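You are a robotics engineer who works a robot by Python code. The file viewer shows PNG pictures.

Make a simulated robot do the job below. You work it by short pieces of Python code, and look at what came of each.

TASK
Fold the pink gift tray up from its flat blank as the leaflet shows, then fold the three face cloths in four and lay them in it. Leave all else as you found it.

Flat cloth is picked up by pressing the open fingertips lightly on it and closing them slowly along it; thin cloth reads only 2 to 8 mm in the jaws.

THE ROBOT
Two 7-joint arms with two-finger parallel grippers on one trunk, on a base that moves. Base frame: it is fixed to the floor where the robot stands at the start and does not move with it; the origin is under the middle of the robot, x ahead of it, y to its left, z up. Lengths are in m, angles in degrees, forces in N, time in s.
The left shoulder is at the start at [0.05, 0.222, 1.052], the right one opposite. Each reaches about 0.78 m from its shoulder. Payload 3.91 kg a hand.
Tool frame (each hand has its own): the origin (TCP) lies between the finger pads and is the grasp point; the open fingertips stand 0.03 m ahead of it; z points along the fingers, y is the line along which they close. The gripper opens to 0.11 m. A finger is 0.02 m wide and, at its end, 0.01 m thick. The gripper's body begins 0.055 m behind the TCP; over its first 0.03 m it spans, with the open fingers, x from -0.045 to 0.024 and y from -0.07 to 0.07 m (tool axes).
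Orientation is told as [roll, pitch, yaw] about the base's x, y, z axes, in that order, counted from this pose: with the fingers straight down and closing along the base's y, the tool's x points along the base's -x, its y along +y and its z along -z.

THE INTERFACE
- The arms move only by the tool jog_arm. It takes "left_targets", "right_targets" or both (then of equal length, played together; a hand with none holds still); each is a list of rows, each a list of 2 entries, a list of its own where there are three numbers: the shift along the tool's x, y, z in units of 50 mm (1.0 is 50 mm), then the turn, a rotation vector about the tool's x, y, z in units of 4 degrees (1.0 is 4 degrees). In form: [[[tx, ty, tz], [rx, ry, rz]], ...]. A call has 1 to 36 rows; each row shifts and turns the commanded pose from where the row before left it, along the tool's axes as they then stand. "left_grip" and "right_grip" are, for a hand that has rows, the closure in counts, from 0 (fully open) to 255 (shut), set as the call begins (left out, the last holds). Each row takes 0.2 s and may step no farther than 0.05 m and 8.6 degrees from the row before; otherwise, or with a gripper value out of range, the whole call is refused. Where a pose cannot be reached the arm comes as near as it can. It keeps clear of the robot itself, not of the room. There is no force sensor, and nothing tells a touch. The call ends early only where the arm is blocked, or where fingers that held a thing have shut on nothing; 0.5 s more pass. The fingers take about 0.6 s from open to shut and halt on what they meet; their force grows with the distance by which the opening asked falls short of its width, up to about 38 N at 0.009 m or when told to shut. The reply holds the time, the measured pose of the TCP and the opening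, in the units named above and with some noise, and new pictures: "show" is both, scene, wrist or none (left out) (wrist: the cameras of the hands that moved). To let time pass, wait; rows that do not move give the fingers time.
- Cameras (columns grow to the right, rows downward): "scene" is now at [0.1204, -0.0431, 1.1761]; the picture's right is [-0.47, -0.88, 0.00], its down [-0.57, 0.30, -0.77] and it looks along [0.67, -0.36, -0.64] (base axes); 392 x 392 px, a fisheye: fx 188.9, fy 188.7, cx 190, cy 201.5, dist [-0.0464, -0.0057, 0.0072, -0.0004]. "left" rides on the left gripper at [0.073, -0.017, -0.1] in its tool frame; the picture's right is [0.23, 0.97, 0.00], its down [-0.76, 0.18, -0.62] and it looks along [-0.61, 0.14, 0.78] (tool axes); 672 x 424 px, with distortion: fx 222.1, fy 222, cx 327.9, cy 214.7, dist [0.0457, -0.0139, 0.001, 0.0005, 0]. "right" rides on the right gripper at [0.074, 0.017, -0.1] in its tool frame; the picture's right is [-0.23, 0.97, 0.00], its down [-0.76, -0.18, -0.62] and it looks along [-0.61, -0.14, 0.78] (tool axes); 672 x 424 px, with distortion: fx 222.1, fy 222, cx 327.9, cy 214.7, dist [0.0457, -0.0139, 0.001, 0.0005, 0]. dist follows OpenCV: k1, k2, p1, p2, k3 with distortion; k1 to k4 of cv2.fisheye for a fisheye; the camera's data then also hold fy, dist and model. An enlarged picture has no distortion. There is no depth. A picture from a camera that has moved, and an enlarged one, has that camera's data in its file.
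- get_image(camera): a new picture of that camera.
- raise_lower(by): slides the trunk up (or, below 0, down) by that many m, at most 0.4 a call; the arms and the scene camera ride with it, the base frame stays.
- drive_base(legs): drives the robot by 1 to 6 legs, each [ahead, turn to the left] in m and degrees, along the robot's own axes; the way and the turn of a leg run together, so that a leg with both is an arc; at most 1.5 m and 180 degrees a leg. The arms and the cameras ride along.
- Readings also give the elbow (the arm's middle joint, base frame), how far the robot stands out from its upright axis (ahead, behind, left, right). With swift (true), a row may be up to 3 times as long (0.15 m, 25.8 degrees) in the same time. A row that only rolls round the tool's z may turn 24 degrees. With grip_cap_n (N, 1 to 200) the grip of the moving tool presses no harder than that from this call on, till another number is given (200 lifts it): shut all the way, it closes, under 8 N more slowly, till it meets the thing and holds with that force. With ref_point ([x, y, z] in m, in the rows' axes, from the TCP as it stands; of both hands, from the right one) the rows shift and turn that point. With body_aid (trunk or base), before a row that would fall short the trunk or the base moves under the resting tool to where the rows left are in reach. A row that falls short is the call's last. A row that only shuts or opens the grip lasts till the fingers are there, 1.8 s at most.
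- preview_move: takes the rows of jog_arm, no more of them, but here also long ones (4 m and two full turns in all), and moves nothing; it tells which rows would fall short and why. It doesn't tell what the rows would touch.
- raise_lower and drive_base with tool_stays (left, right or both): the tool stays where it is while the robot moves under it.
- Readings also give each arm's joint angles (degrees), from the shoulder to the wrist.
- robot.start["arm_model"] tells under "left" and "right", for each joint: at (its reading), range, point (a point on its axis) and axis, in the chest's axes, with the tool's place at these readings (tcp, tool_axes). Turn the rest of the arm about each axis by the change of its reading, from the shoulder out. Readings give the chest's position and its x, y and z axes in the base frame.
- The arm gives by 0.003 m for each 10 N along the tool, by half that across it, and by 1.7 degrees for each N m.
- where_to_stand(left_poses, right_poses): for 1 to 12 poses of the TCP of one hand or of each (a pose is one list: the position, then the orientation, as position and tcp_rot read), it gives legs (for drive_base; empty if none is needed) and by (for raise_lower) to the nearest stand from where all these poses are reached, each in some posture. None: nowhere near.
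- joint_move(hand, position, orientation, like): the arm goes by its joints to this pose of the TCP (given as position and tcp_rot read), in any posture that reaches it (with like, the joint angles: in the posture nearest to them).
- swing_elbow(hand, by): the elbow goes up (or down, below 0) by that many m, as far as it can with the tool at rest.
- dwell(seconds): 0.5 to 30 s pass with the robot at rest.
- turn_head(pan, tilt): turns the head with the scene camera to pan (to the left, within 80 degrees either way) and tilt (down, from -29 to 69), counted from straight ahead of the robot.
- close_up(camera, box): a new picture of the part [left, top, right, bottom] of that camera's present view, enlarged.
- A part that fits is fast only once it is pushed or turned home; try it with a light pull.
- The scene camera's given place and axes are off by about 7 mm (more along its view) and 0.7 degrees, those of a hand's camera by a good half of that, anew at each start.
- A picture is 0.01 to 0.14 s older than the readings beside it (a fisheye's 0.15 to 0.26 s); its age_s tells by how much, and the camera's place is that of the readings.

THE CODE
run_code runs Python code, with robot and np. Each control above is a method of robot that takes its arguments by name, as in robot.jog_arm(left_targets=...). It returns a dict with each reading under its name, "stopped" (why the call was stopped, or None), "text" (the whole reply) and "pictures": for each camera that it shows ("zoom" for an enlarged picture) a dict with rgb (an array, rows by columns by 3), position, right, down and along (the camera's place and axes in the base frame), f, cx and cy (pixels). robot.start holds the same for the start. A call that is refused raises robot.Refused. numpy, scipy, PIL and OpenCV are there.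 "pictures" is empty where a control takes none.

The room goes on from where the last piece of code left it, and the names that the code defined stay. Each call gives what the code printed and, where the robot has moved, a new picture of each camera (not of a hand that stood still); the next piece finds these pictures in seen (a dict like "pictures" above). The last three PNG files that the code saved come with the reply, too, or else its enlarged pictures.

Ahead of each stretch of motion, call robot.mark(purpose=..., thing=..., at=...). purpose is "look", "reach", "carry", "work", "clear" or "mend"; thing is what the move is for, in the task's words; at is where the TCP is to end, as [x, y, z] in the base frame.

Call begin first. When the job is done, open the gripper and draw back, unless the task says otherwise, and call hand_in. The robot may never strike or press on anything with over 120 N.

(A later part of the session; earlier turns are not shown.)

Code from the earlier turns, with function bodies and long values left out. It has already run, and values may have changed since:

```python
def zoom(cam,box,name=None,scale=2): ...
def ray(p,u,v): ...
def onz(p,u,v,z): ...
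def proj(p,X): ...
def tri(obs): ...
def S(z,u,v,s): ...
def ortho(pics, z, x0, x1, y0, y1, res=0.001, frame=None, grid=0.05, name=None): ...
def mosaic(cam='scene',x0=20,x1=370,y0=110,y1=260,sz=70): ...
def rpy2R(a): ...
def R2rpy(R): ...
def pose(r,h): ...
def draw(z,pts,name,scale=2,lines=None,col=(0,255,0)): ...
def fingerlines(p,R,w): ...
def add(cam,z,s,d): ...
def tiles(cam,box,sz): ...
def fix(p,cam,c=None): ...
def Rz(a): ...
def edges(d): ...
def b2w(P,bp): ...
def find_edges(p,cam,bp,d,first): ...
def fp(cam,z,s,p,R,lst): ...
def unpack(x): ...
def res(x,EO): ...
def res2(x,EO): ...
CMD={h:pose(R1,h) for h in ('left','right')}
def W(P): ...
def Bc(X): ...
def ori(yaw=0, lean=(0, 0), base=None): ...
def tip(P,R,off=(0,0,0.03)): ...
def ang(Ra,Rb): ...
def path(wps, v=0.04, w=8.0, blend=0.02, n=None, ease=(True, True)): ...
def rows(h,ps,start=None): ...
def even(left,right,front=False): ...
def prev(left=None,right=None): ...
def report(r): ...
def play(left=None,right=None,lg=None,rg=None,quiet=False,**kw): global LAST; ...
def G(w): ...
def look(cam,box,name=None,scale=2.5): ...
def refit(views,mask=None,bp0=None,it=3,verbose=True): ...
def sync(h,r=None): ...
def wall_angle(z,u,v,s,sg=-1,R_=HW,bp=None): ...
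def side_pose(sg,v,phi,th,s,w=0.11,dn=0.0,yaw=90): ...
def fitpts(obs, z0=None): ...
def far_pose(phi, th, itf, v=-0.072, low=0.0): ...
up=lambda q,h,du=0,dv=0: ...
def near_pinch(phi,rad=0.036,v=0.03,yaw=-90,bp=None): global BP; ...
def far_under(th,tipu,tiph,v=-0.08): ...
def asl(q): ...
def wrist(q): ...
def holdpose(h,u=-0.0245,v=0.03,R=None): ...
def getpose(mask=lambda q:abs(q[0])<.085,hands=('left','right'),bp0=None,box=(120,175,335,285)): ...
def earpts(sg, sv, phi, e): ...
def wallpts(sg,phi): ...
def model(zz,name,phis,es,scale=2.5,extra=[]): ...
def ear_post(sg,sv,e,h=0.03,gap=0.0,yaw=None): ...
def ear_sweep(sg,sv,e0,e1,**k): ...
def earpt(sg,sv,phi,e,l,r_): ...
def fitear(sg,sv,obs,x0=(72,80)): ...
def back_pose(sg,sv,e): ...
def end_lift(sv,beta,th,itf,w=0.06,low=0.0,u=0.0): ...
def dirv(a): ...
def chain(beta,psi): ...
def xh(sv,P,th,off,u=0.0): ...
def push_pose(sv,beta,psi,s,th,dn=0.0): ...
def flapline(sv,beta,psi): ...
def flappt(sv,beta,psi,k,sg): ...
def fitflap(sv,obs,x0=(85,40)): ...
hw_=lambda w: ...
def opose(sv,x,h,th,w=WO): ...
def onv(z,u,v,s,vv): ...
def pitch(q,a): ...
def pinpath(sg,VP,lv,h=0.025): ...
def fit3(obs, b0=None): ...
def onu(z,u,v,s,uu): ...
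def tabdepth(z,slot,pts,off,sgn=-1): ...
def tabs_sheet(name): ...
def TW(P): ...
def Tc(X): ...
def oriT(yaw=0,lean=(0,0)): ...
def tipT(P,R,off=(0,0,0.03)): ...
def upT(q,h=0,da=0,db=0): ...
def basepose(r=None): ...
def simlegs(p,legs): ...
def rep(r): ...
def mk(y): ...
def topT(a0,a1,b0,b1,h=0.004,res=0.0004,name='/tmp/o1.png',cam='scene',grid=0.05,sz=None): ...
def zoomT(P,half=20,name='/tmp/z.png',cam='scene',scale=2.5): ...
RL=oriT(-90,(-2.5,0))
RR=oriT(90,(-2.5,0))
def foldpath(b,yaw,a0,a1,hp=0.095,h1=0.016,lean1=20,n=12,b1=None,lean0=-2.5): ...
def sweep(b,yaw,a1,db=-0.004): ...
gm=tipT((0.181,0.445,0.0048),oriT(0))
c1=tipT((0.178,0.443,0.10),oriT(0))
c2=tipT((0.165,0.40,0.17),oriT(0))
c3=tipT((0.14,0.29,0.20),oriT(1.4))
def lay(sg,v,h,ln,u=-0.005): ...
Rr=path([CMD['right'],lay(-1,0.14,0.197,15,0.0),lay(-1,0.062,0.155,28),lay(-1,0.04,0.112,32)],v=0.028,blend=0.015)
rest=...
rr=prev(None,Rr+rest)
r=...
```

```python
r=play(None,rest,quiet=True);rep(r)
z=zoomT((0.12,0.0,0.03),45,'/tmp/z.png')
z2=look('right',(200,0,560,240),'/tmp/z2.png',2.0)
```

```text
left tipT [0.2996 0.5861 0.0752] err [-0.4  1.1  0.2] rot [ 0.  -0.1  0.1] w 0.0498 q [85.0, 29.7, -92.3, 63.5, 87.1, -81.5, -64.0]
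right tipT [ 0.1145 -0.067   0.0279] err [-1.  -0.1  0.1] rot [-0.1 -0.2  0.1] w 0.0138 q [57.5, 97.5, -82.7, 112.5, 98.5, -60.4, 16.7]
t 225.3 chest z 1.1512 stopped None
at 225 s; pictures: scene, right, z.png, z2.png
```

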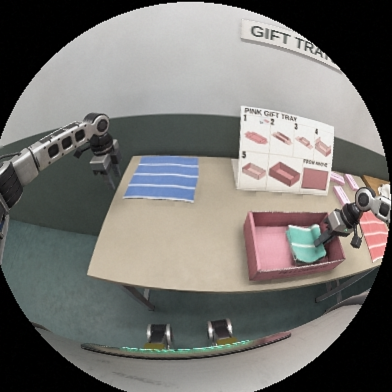

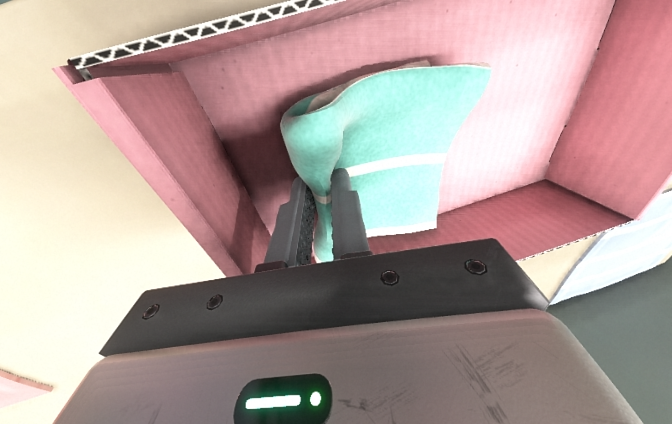

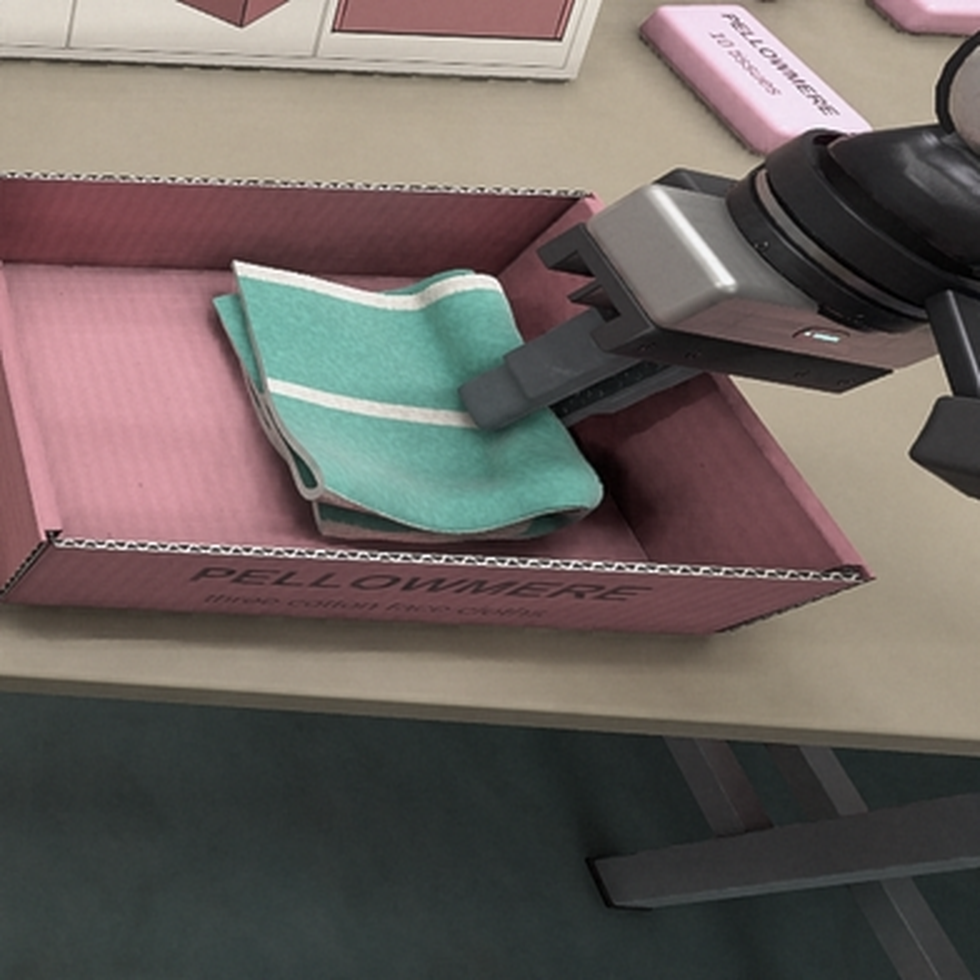

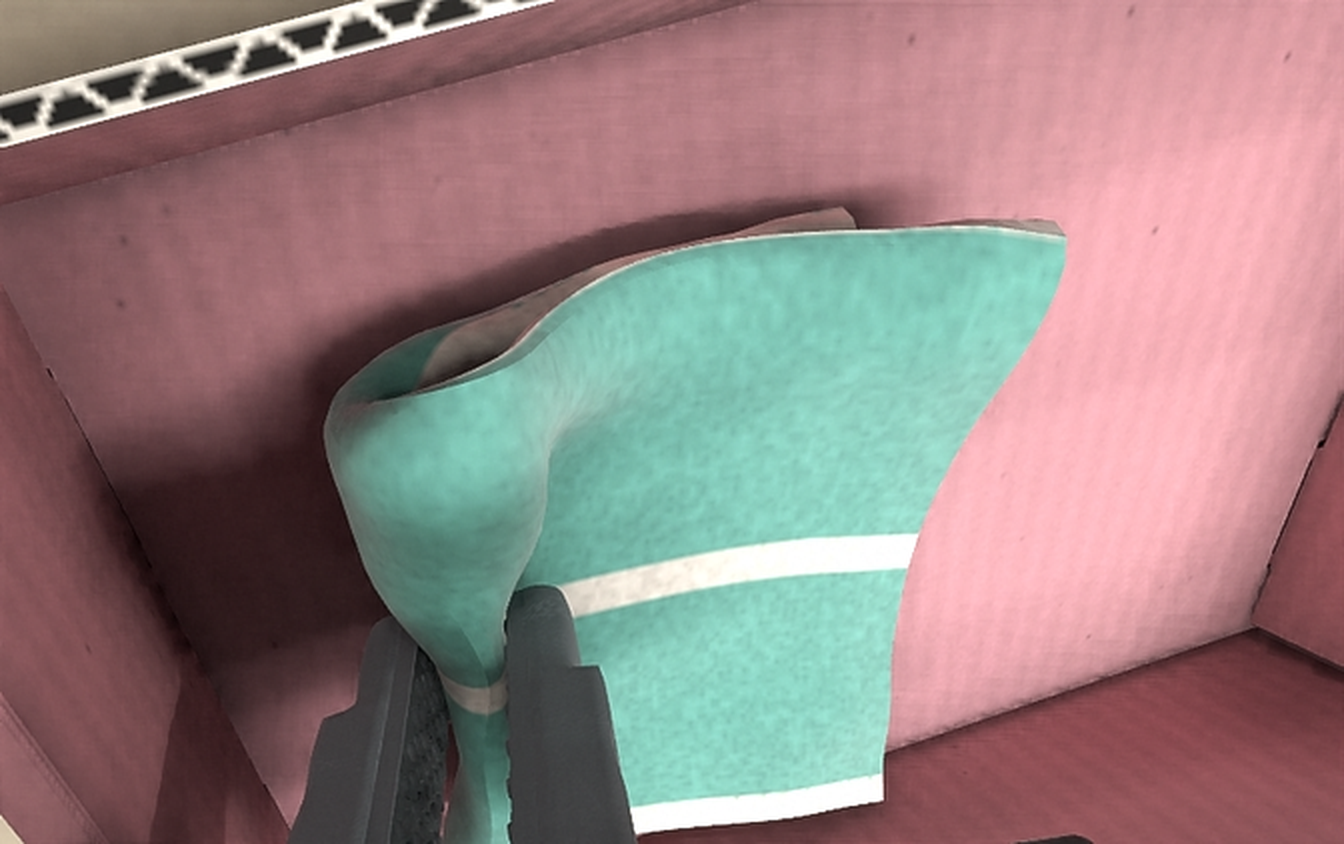

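```python
out=[lay(-1,*a) for a in ((-0.090,0.026,12),(-0.093,0.032,9),(-0.095,0.048,6),(-0.094,0.072,3),(-0.085,0.10,0))]
robot.mark(purpose='clear',thing='green face cloth',at=list(map(float,out[-1][0])))
gl=tipT((0.311,0.540,0.0008),RL);gr=tipT((0.308,0.364,0.0008),RR)
go=path([out[-1],tipT((0.16,0.08,0.118),oriT(30)),tipT((0.235,0.25,0.105),oriT(68)),upT(gr,0.045,-0.01,-0.01)],v=0.042,w=8.2,blend=0.02,ease=(False,True))
Rr=out+go
L=[CMD['left']]*(len(Rr)-4)+path([CMD['left'],upT(gl,0.045)],n=4)
rr=prev(L+[gl],Rr+[gr])
if 'every row' in rr['text']:
    r=play(L,Rr,rg=G(0.034),quiet=True);rep(r)
    z=zoomT((0.12,0.0,0.03),40,'/tmp/z.png')
    o=topT(0.24,0.60,0.28,0.62,h=0.004)
    z1=look('right',(200,0,560,240),'/tmp/z1.png',2.0)
```

```text
every row is in reach
left tipT [0.3106 0.5411 0.0459] err [-0.5  1.   0.1] rot [ 0.1 -0.1  0.2] w 0.0498 q [81.8, 22.2, -92.4, 58.4, 85.1, -79.1, -61.3]
right tipT [0.2967 0.3545 0.0463] err [-1.2  0.6  0.5] rot [-0.2  0.2  0.1] w 0.0339 q [76.4, 6.4, -83.3, 59.3, 73.7, -86.5, -29.2]
t 229.4 chest z 1.152 stopped None
at 229 s; pictures: scene, right, left, z.png, o1.png, z1.png
```

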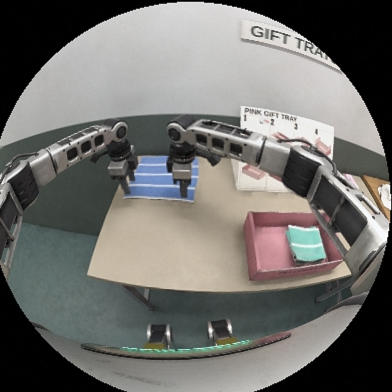

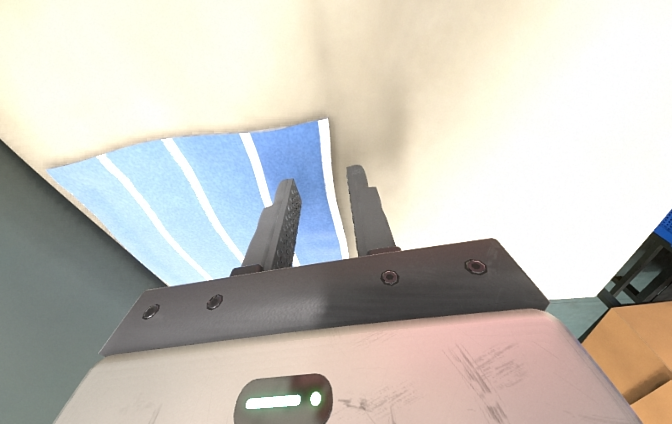

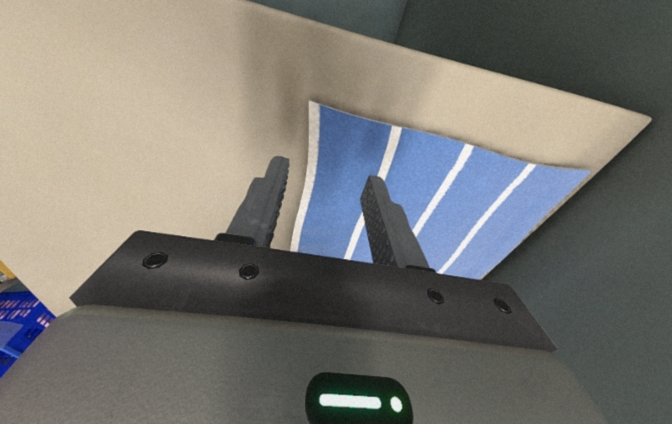

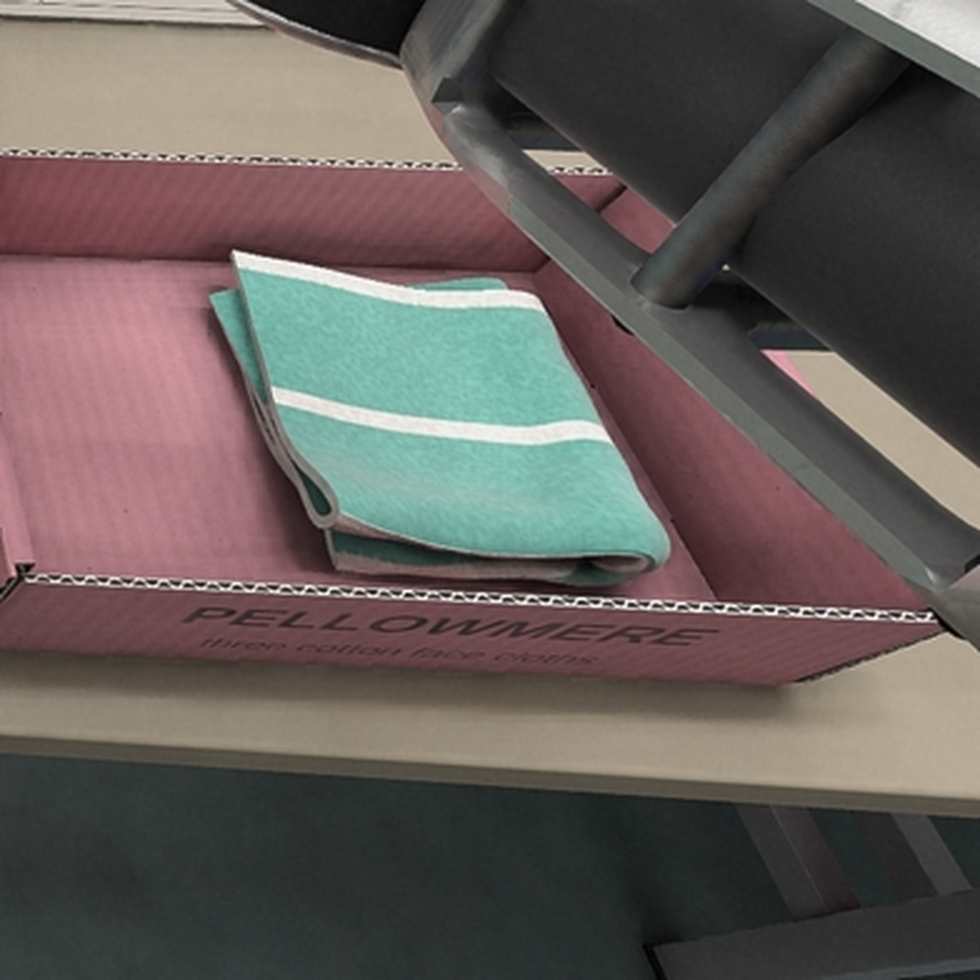

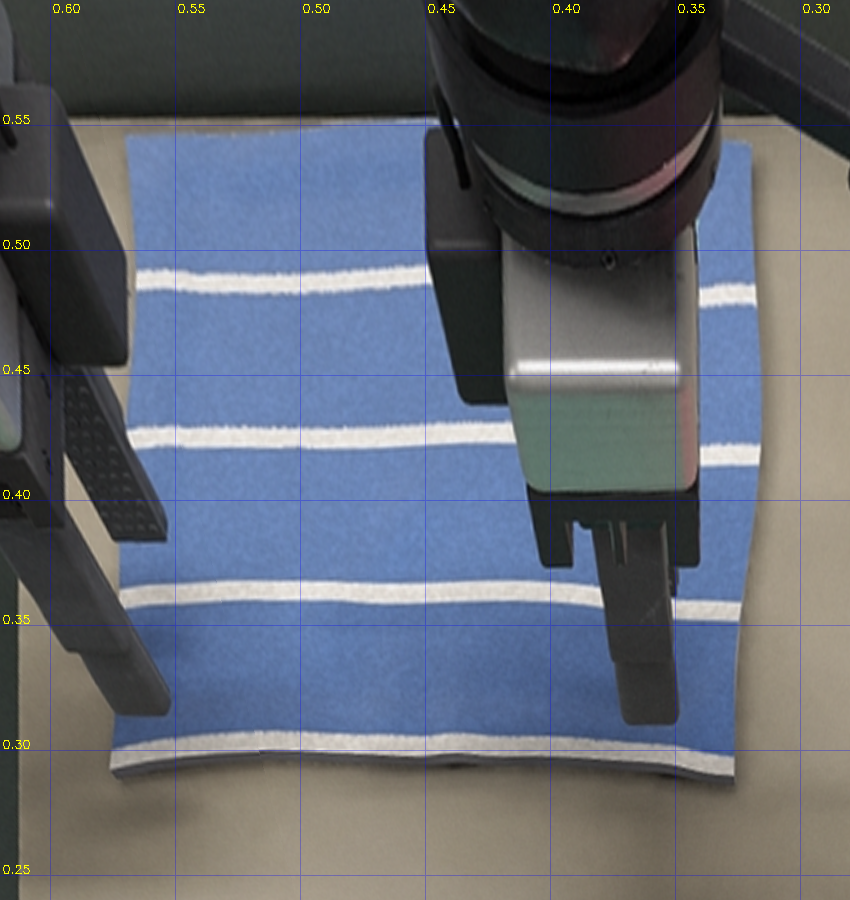

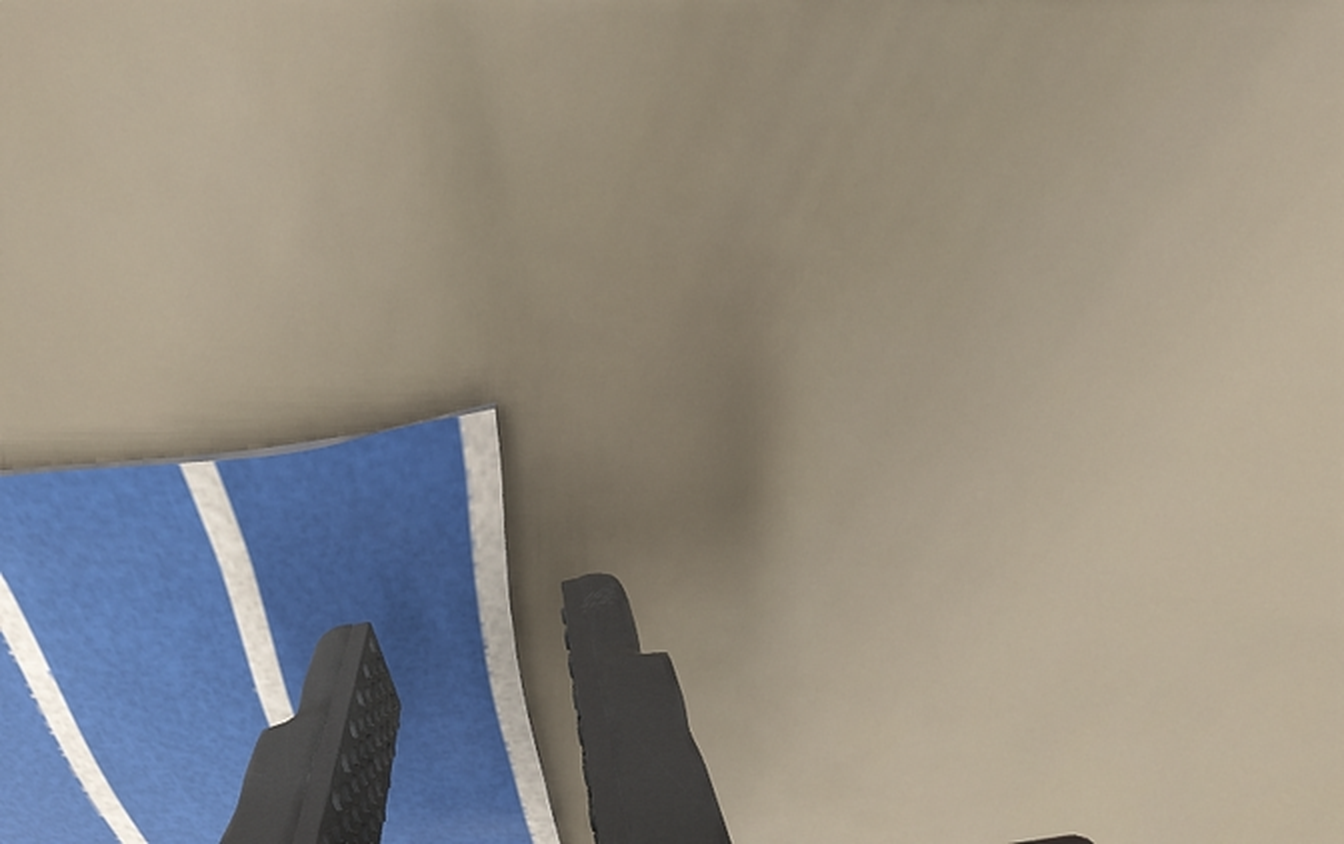

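```python
gl=tipT((0.3105,0.539,0.0008),RL);gr=tipT((0.3095,0.364,0.0008),RR)
L=path([CMD['left'],upT(gl,0.02),upT(gl,0.006)],n=3,blend=0.005,ease=(True,False))+[upT(gl,0.002),gl]
Rr=path([CMD['right'],upT(gr,0.02),upT(gr,0.006)],n=3,blend=0.005,ease=(True,False))+[upT(gr,0.002),gr]
robot.mark(purpose='reach',thing='blue face cloth: near corners',at=list(map(float,gl[0])))
r=play(L,Rr,lg=G(0.05),rg=G(0.05),quiet=True);rep(r)
e=[(pose(r,h)[0]-CMD[h][0])[2] for h in ('left','right')]
if min(e)>0.0004 and max(e)<0.003:
    robot.mark(purpose='work',thing='blue face cloth: pinch the near edge',at=list(map(float,gl[0])))
    r=play([gl],[gr],lg=255,rg=255,grip_cap_n=12,quiet=True);rep(r)
z1=look('left',(220,60,440,240),'/tmp/z1.png',2.0)
z2=look('right',(220,60,440,240),'/tmp/z2.png',2.0)
```

```text
left tipT [0.3101 0.5399 0.002 ] err [-0.5  0.8  1.2] rot [ 0.1 -0.2  0.2] w 0.0498 q [77.2, 20.3, -92.8, 54.6, 82.9, -74.8, -62.6]
right tipT [0.3088 0.3638 0.0022] err [-0.6 -0.1  1.4] rot [-0.2  0.1  0.1] w 0.0498 q [72.8, 0.7, -84.2, 47.3, 71.5, -81.2, -34.7]
t 230.8 chest z 1.1521 stopped None
left tipT [0.3107 0.5395 0.0039] err [0.1 0.6 3.1] rot [-0.3 -0.1 -0.1] w 0.0063 q [77.1, 20.2, -92.1, 54.1, 83.0, -75.2, -63.4]
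right tipT [0.3088 0.3641 0.0024] err [-0.9  0.1  1.6] rot [ 0.1 -0.4  0.1] w 0.0054 q [72.7, 1.2, -84.1, 48.3, 71.1, -80.9, -34.1]
t 234.1 chest z 1.1521 stopped None
at 234 s; pictures: scene, right, left, z1.png, z2.png
```

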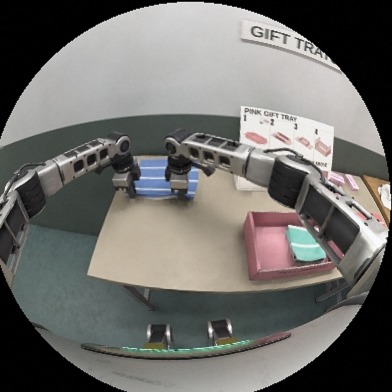

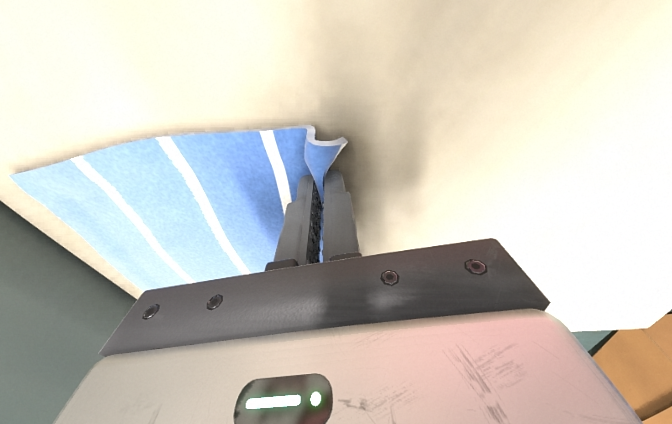

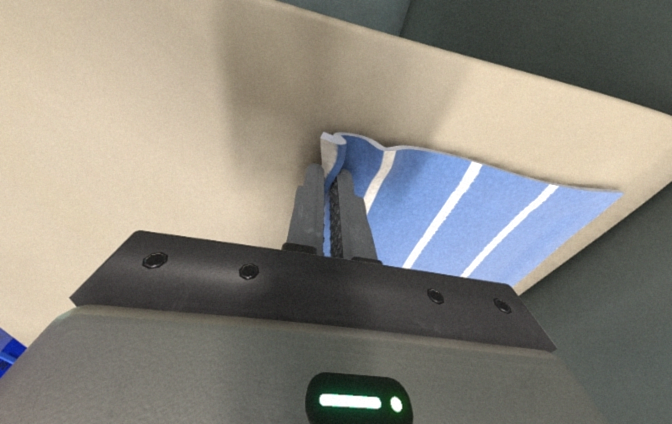

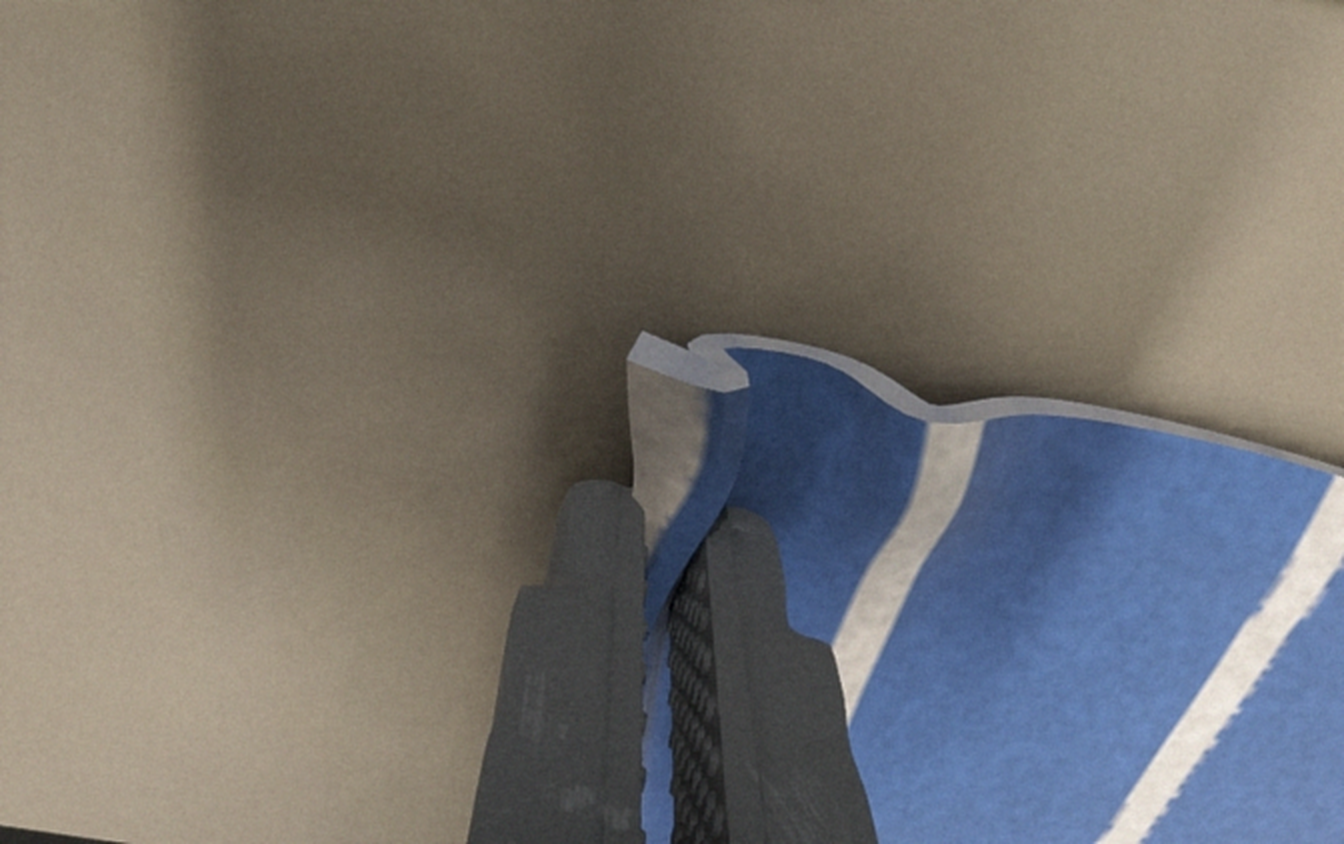

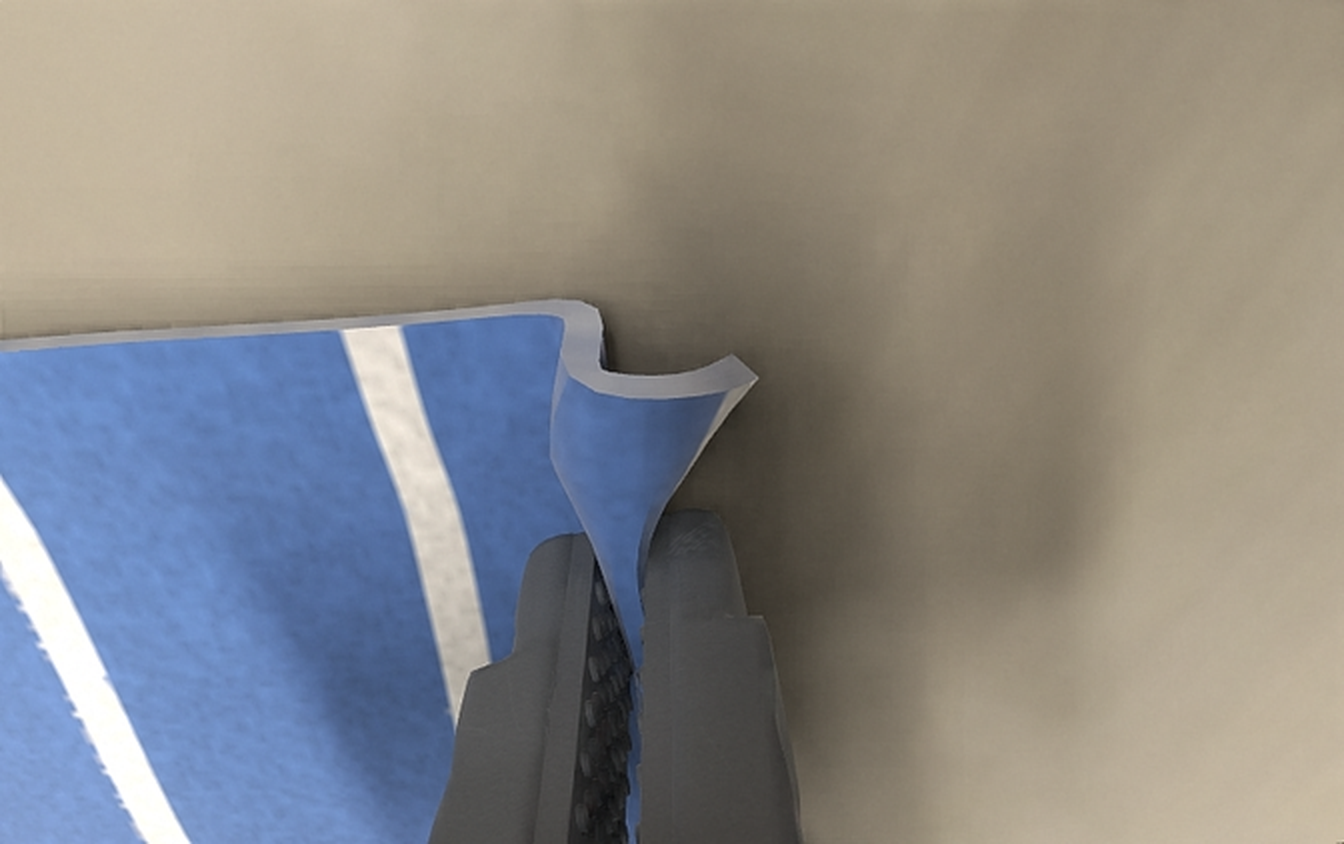

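```python
A0=0.070
def dragfold(h,b,yaw,da=0.0):
    Rg=oriT(yaw,(-2.5,0))
    d=path([CMD[h],tipT((0.295,b,0.012),Rg),tipT((A0+da,b,0.012),Rg)],n=9,blend=0.006)
    fp=foldpath(b,yaw,A0+da,A0+da+0.163,hp=0.088,h1=0.022,b1=b-0.002)
    fp=[q for q in fp if (Tc(q[0]+q[1][:,2]*.03)[2]>0.018 or q is fp[-1])]
    return d+path([d[-1]]+fp,n=12,blend=0)
FL=dragfold('left',0.539,-90,0.001);FR=dragfold('right',0.364,90,-0.001)
rr=prev(FL+sweep(0.537,-90,A0+0.164),FR+sweep(0.362,90,A0+0.162))
if 'every row' in rr['text']:
    robot.mark(purpose='work',thing='blue face cloth: draw it near and make the first fold',at=list(map(float,FL[-1][0])))
    r=play(FL,FR,quiet=True);rep(r)
    o=topT(0.08,0.36,0.28,0.62,h=0.006,res=0.0003)
```

```text
every row is in reach
left tipT [0.2329 0.5374 0.0223] err [-1.2  0.4  0.3] rot [-0.1 -0.2 -0.1] w 0.0051 q [79.0, 18.6, -94.6, 51.8, 95.3, -95.1, -65.1]
right tipT [0.2315 0.3623 0.0228] err [-0.7  0.3  0.9] rot [ 0.  -0.4  0.1] w 0.0051 q [72.0, 0.5, -79.5, 46.5, 85.6, -96.6, -36.3]
t 238.6 chest z 1.1514 stopped None
at 239 s; pictures: scene, right, left, o1.png
```

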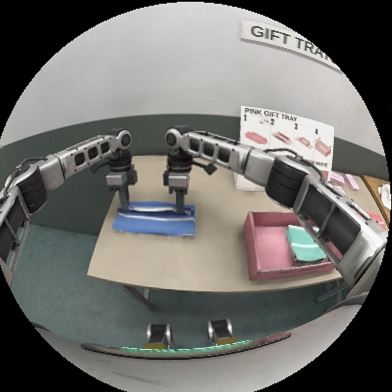

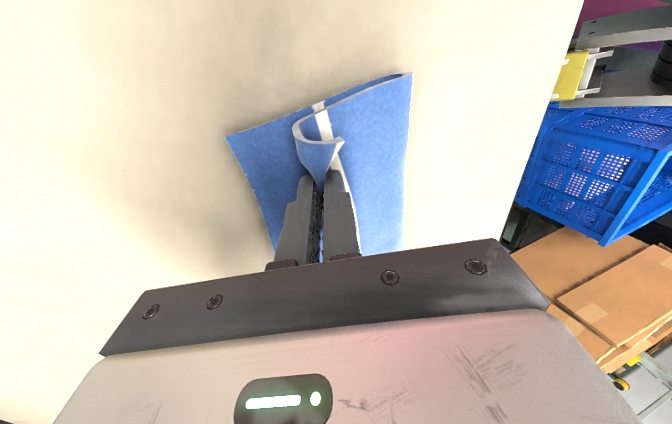

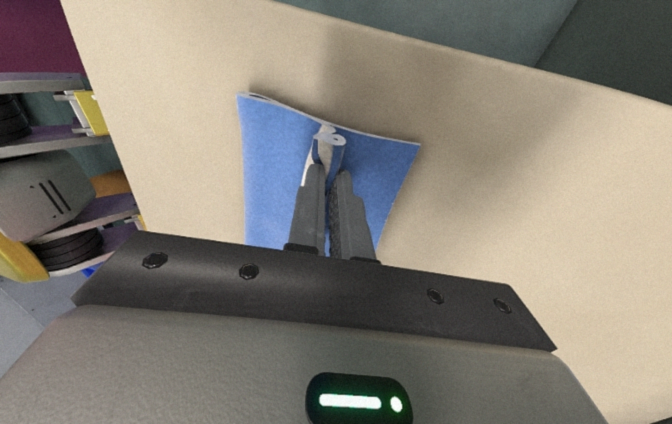

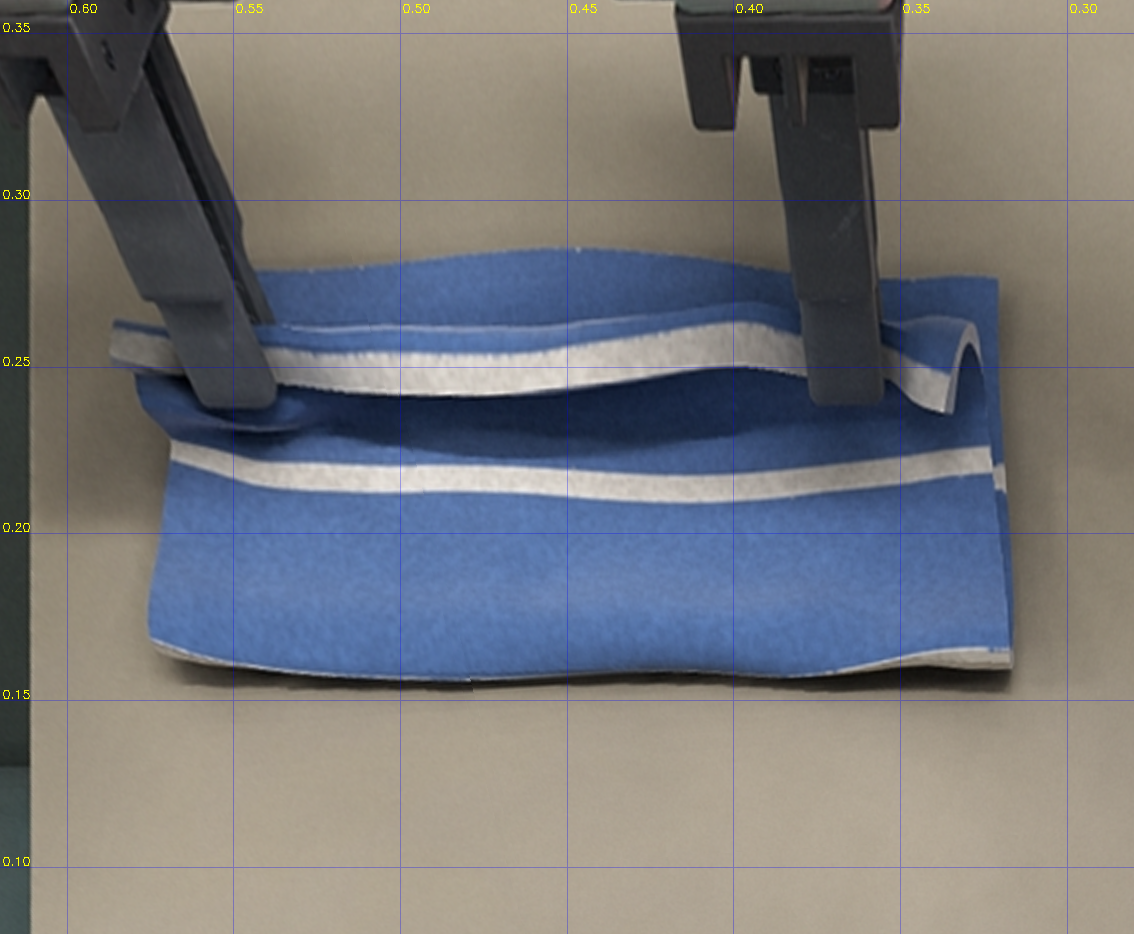

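```python
L=sweep(0.537,-90,A0+0.163,db=-0.002);Rr=sweep(0.362,90,A0+0.161,db=-0.003)
robot.mark(purpose='clear',thing='blue face cloth: let go and stroke the edge flat',at=list(map(float,L[-1][0])))
r=play(L,Rr,lg=G(0.022),rg=G(0.022),quiet=True);rep(r)
o=topT(0.10,0.34,0.28,0.62,h=0.008,res=0.0003)
```

```text
left tipT [0.3037 0.5361 0.0659] err [-0.4  1.1  0.9] rot [-0.  -0.1 -0.1] w 0.0222 q [84.6, 21.7, -93.5, 58.6, 88.5, -82.7, -61.3]
right tipT [0.3021 0.3591 0.0661] err [ 0.  -0.1  1.1] rot [ 0.3 -0.1  0.1] w 0.0222 q [78.6, 4.3, -81.9, 54.4, 76.7, -88.9, -32.4]
t 240.6 chest z 1.1514 stopped None
at 241 s; pictures: scene, right, left, o1.png
```

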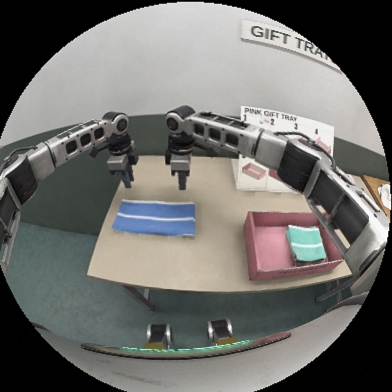

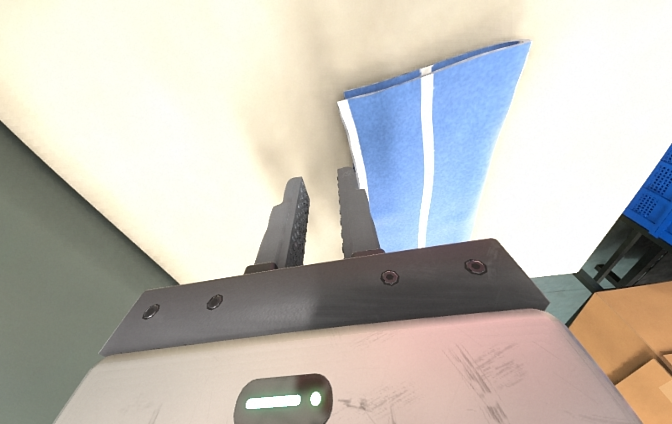

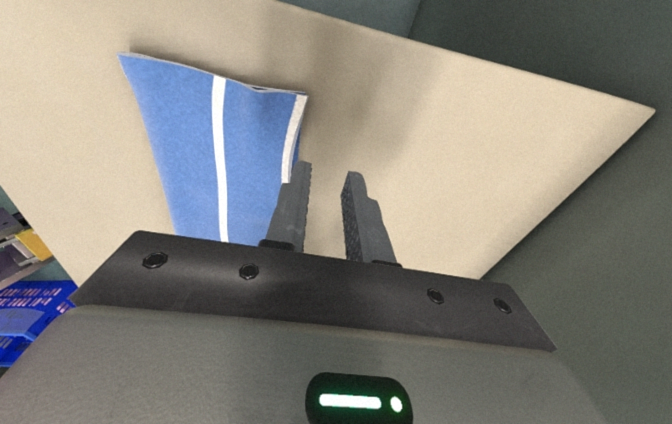

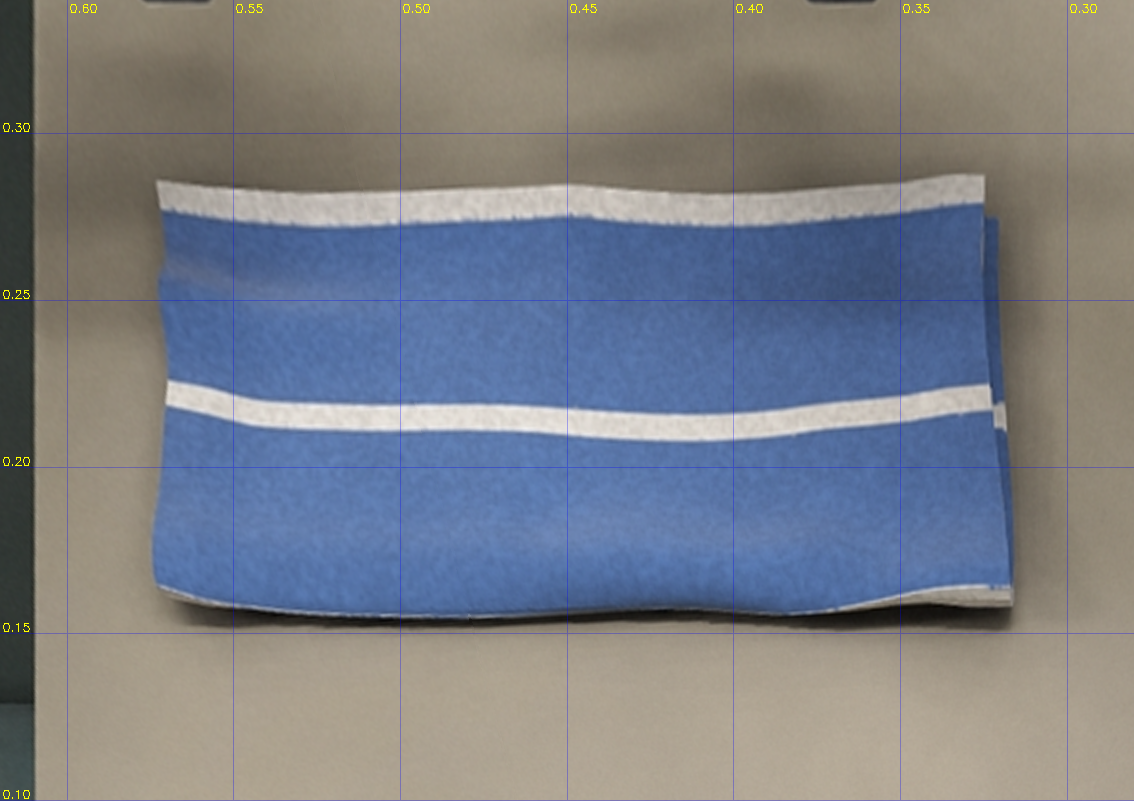

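```python
gm=tipT((0.215,0.446,0.0048),oriT(0))
L=path([CMD['left'],tipT((0.27,0.51,0.064),oriT(-55)),upT(gm,0.028),upT(gm,0.008)],v=0.03,w=8.3,blend=0.012)+[upT(gm,0.003),gm]
rw=tipT((0.09,-0.13,0.135),oriT(104,(-2.5,0)))
Rr=path([CMD['right'],tipT((0.25,0.27,0.12),oriT(92)),tipT((0.17,0.10,0.135),oriT(97)),rw],n=len(L)+1,blend=0.02)
L=[L[0]]+L
carry=[tipT((0.21,0.443,0.10),oriT(0)),tipT((0.19,0.39,0.175),oriT(0,(0,3))),lay(1,0.17,0.203,12,0.012),lay(1,0.04,0.195,23),lay(1,-0.02,0.165,30),lay(1,-0.02,0.128,32)]
rest=[lay(1,*a) for a in ((-0.006,0.118,32),(0.012,0.110,32),(0.028,0.099,31),(0.044,0.084,29),(0.058,0.066,26),(0.07,0.048,22),(0.08,0.034,18),(0.086,0.027,15),(0.089,0.025,14))]
C=path([gm]+carry,v=0.03,blend=0.02);print(len(L),len(C))
rr=prev(L,Rr);r2=prev(L[::2]+C[::2]+rest,None)
if 'every row' in rr['text'] and 'every row' in r2['text']:
    robot.mark(purpose='reach',thing='blue face cloth: middle of the folded strip',at=list(map(float,gm[0])))
    r=play(L,Rr,lg=G(0.07),rg=G(0.05),quiet=True);rep(r)
    e=(pose(r,'left')[0]-CMD['left'][0])[2]
    if 0.0008<e<0.0035:
        robot.mark(purpose='work',thing='blue face cloth: pinch the middle',at=list(map(float,gm[0])))
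        r=play([gm],None,lg=255,grip_cap_n=12,quiet=True);rep(r)
    z2=look('left',(180,20,480,240),'/tmp/z2.png',2.0)
    o=topT(0.10,0.34,0.28,0.62,h=0.006,res=0.0003)
```

```text
16 22
every row is in reach
left hand would fall short: row 14, 15, 16, 17, 18, 19, 20, 21, 22, 23, 24, 25, 26, 27, 28 (row 14: the arm would meet the other arm; short by 0.005 m and 0.0 degrees; the last pose is in reach with the trunk moved by 0.05 m; with body_aid the robot looks for a place from which the rows are in reach)
at 241 s; pictures: scene
```

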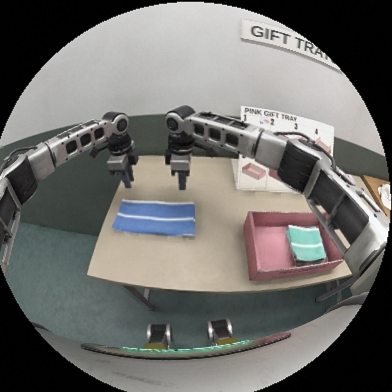

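```python
rw=tipT((0.07,-0.17,0.135),oriT(100,(-2.5,0)))
Rr=path([CMD['right'],tipT((0.25,0.27,0.12),oriT(92)),tipT((0.17,0.10,0.135),oriT(96)),rw],n=len(L),blend=0.02)
LL=L[1::2]+C[::2]+rest
r2=prev(LL,Rr[1::2]+[rw]*(len(LL)-len(Rr[1::2])))
rr=prev(L,Rr)
if 'every row' in rr['text'] and 'every row' in r2['text']:
    robot.mark(purpose='reach',thing='blue face cloth: middle of the folded strip',at=list(map(float,gm[0])))
    r=play(L,Rr,lg=G(0.07),rg=G(0.05),quiet=True);rep(r)
    e=(pose(r,'left')[0]-CMD['left'][0])[2]
    if 0.0008<e<0.0035:
        robot.mark(purpose='work',thing='blue face cloth: pinch the middle',at=list(map(float,gm[0])))
        r=play([gm],None,lg=255,grip_cap_n=12,quiet=True);rep(r)
    z2=look('left',(180,20,480,240),'/tmp/z2.png',2.0)
    o=topT(0.10,0.34,0.28,0.62,h=0.006,res=0.0003)
```

```text
left hand would fall short: row 18, 19, 20 (row 18: joint 2 at its end (1 is at the shoulder); short by 0.026 m and 3.0 degrees; the last pose is in reach with the trunk moved by 0.05 m; with body_aid the robot looks for a place from which the rows are in reach)
every row is in reach
at 241 s; pictures: scene
```

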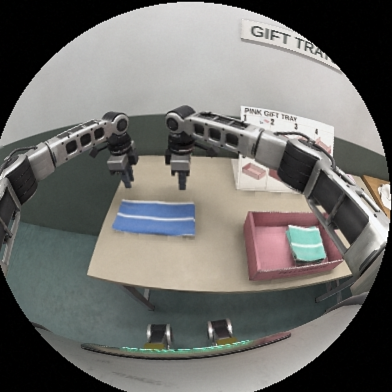

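```python
carry=[tipT((0.21,0.443,0.10),oriT(0)),tipT((0.19,0.39,0.175),oriT(0,(0,3))),lay(1,0.17,0.203,18,0.012),lay(1,0.05,0.192,33),lay(1,-0.003,0.16,41),lay(1,-0.004,0.126,41)]
rest=[lay(1,*a) for a in ((0.004,0.116,40),(0.017,0.107,38),(0.031,0.096,35),(0.045,0.082,31),(0.058,0.065,27),(0.07,0.048,22),(0.08,0.034,18),(0.086,0.027,15),(0.089,0.025,14))]
C=path([gm]+carry,v=0.03,blend=0.02)
LL=L[1::2]+C[1::2]+rest
r2=prev(LL,Rr[1::2]+[rw]*(len(LL)-len(Rr[1::2])))
if 'every row' in r2['text']:
    robot.mark(purpose='reach',thing='blue face cloth: middle of the folded strip',at=list(map(float,gm[0])))
    r=play(L,Rr,lg=G(0.07),rg=G(0.05),quiet=True);rep(r)
    e=(pose(r,'left')[0]-CMD['left'][0])[2]
    if 0.0008<e<0.0035:
        robot.mark(purpose='work',thing='blue face cloth: pinch the middle',at=list(map(float,gm[0])))
        r=play([gm],None,lg=255,grip_cap_n=12,quiet=True);rep(r)
    z2=look('left',(180,20,480,240),'/tmp/z2.png',2.0)
    o=topT(0.10,0.34,0.28,0.62,h=0.006,res=0.0003)
```

```text
every row is in reach
left tipT [0.2145 0.4469 0.0066] err [-0.6  0.8  1.8] rot [ 0.2 -0.1 -0. ] w 0.0696 q [79.0, 23.1, -97.9, 84.2, 80.8, -77.0, 54.4]
right tipT [ 0.0685 -0.1699  0.1346] err [-1.4  0.  -0.4] rot [0.2 0.2 0.1] w 0.0501 q [75.2, 115.9, -80.1, 117.9, 93.9, -81.7, -89.5]
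t 244.2 chest z 1.1515 stopped None
left tipT [0.2145 0.4459 0.0073] err [-0.6  0.   2.5] rot [-0.2 -0.2  0.1] w 0.0162 q [78.8, 23.4, -97.5, 84.4, 80.7, -77.0, 54.5]
right tipT [ 0.0687 -0.1697  0.1348] err [-1.2  0.3 -0.2] rot [ 0.1  0.2 -0. ] w 0.0501 q [75.2, 115.9, -80.0, 118.0, 93.8, -81.7, -89.2]
t 248.9 chest z 1.1514 stopped None
at 249 s; pictures: scene, right, left, z2.png, o1.png
```

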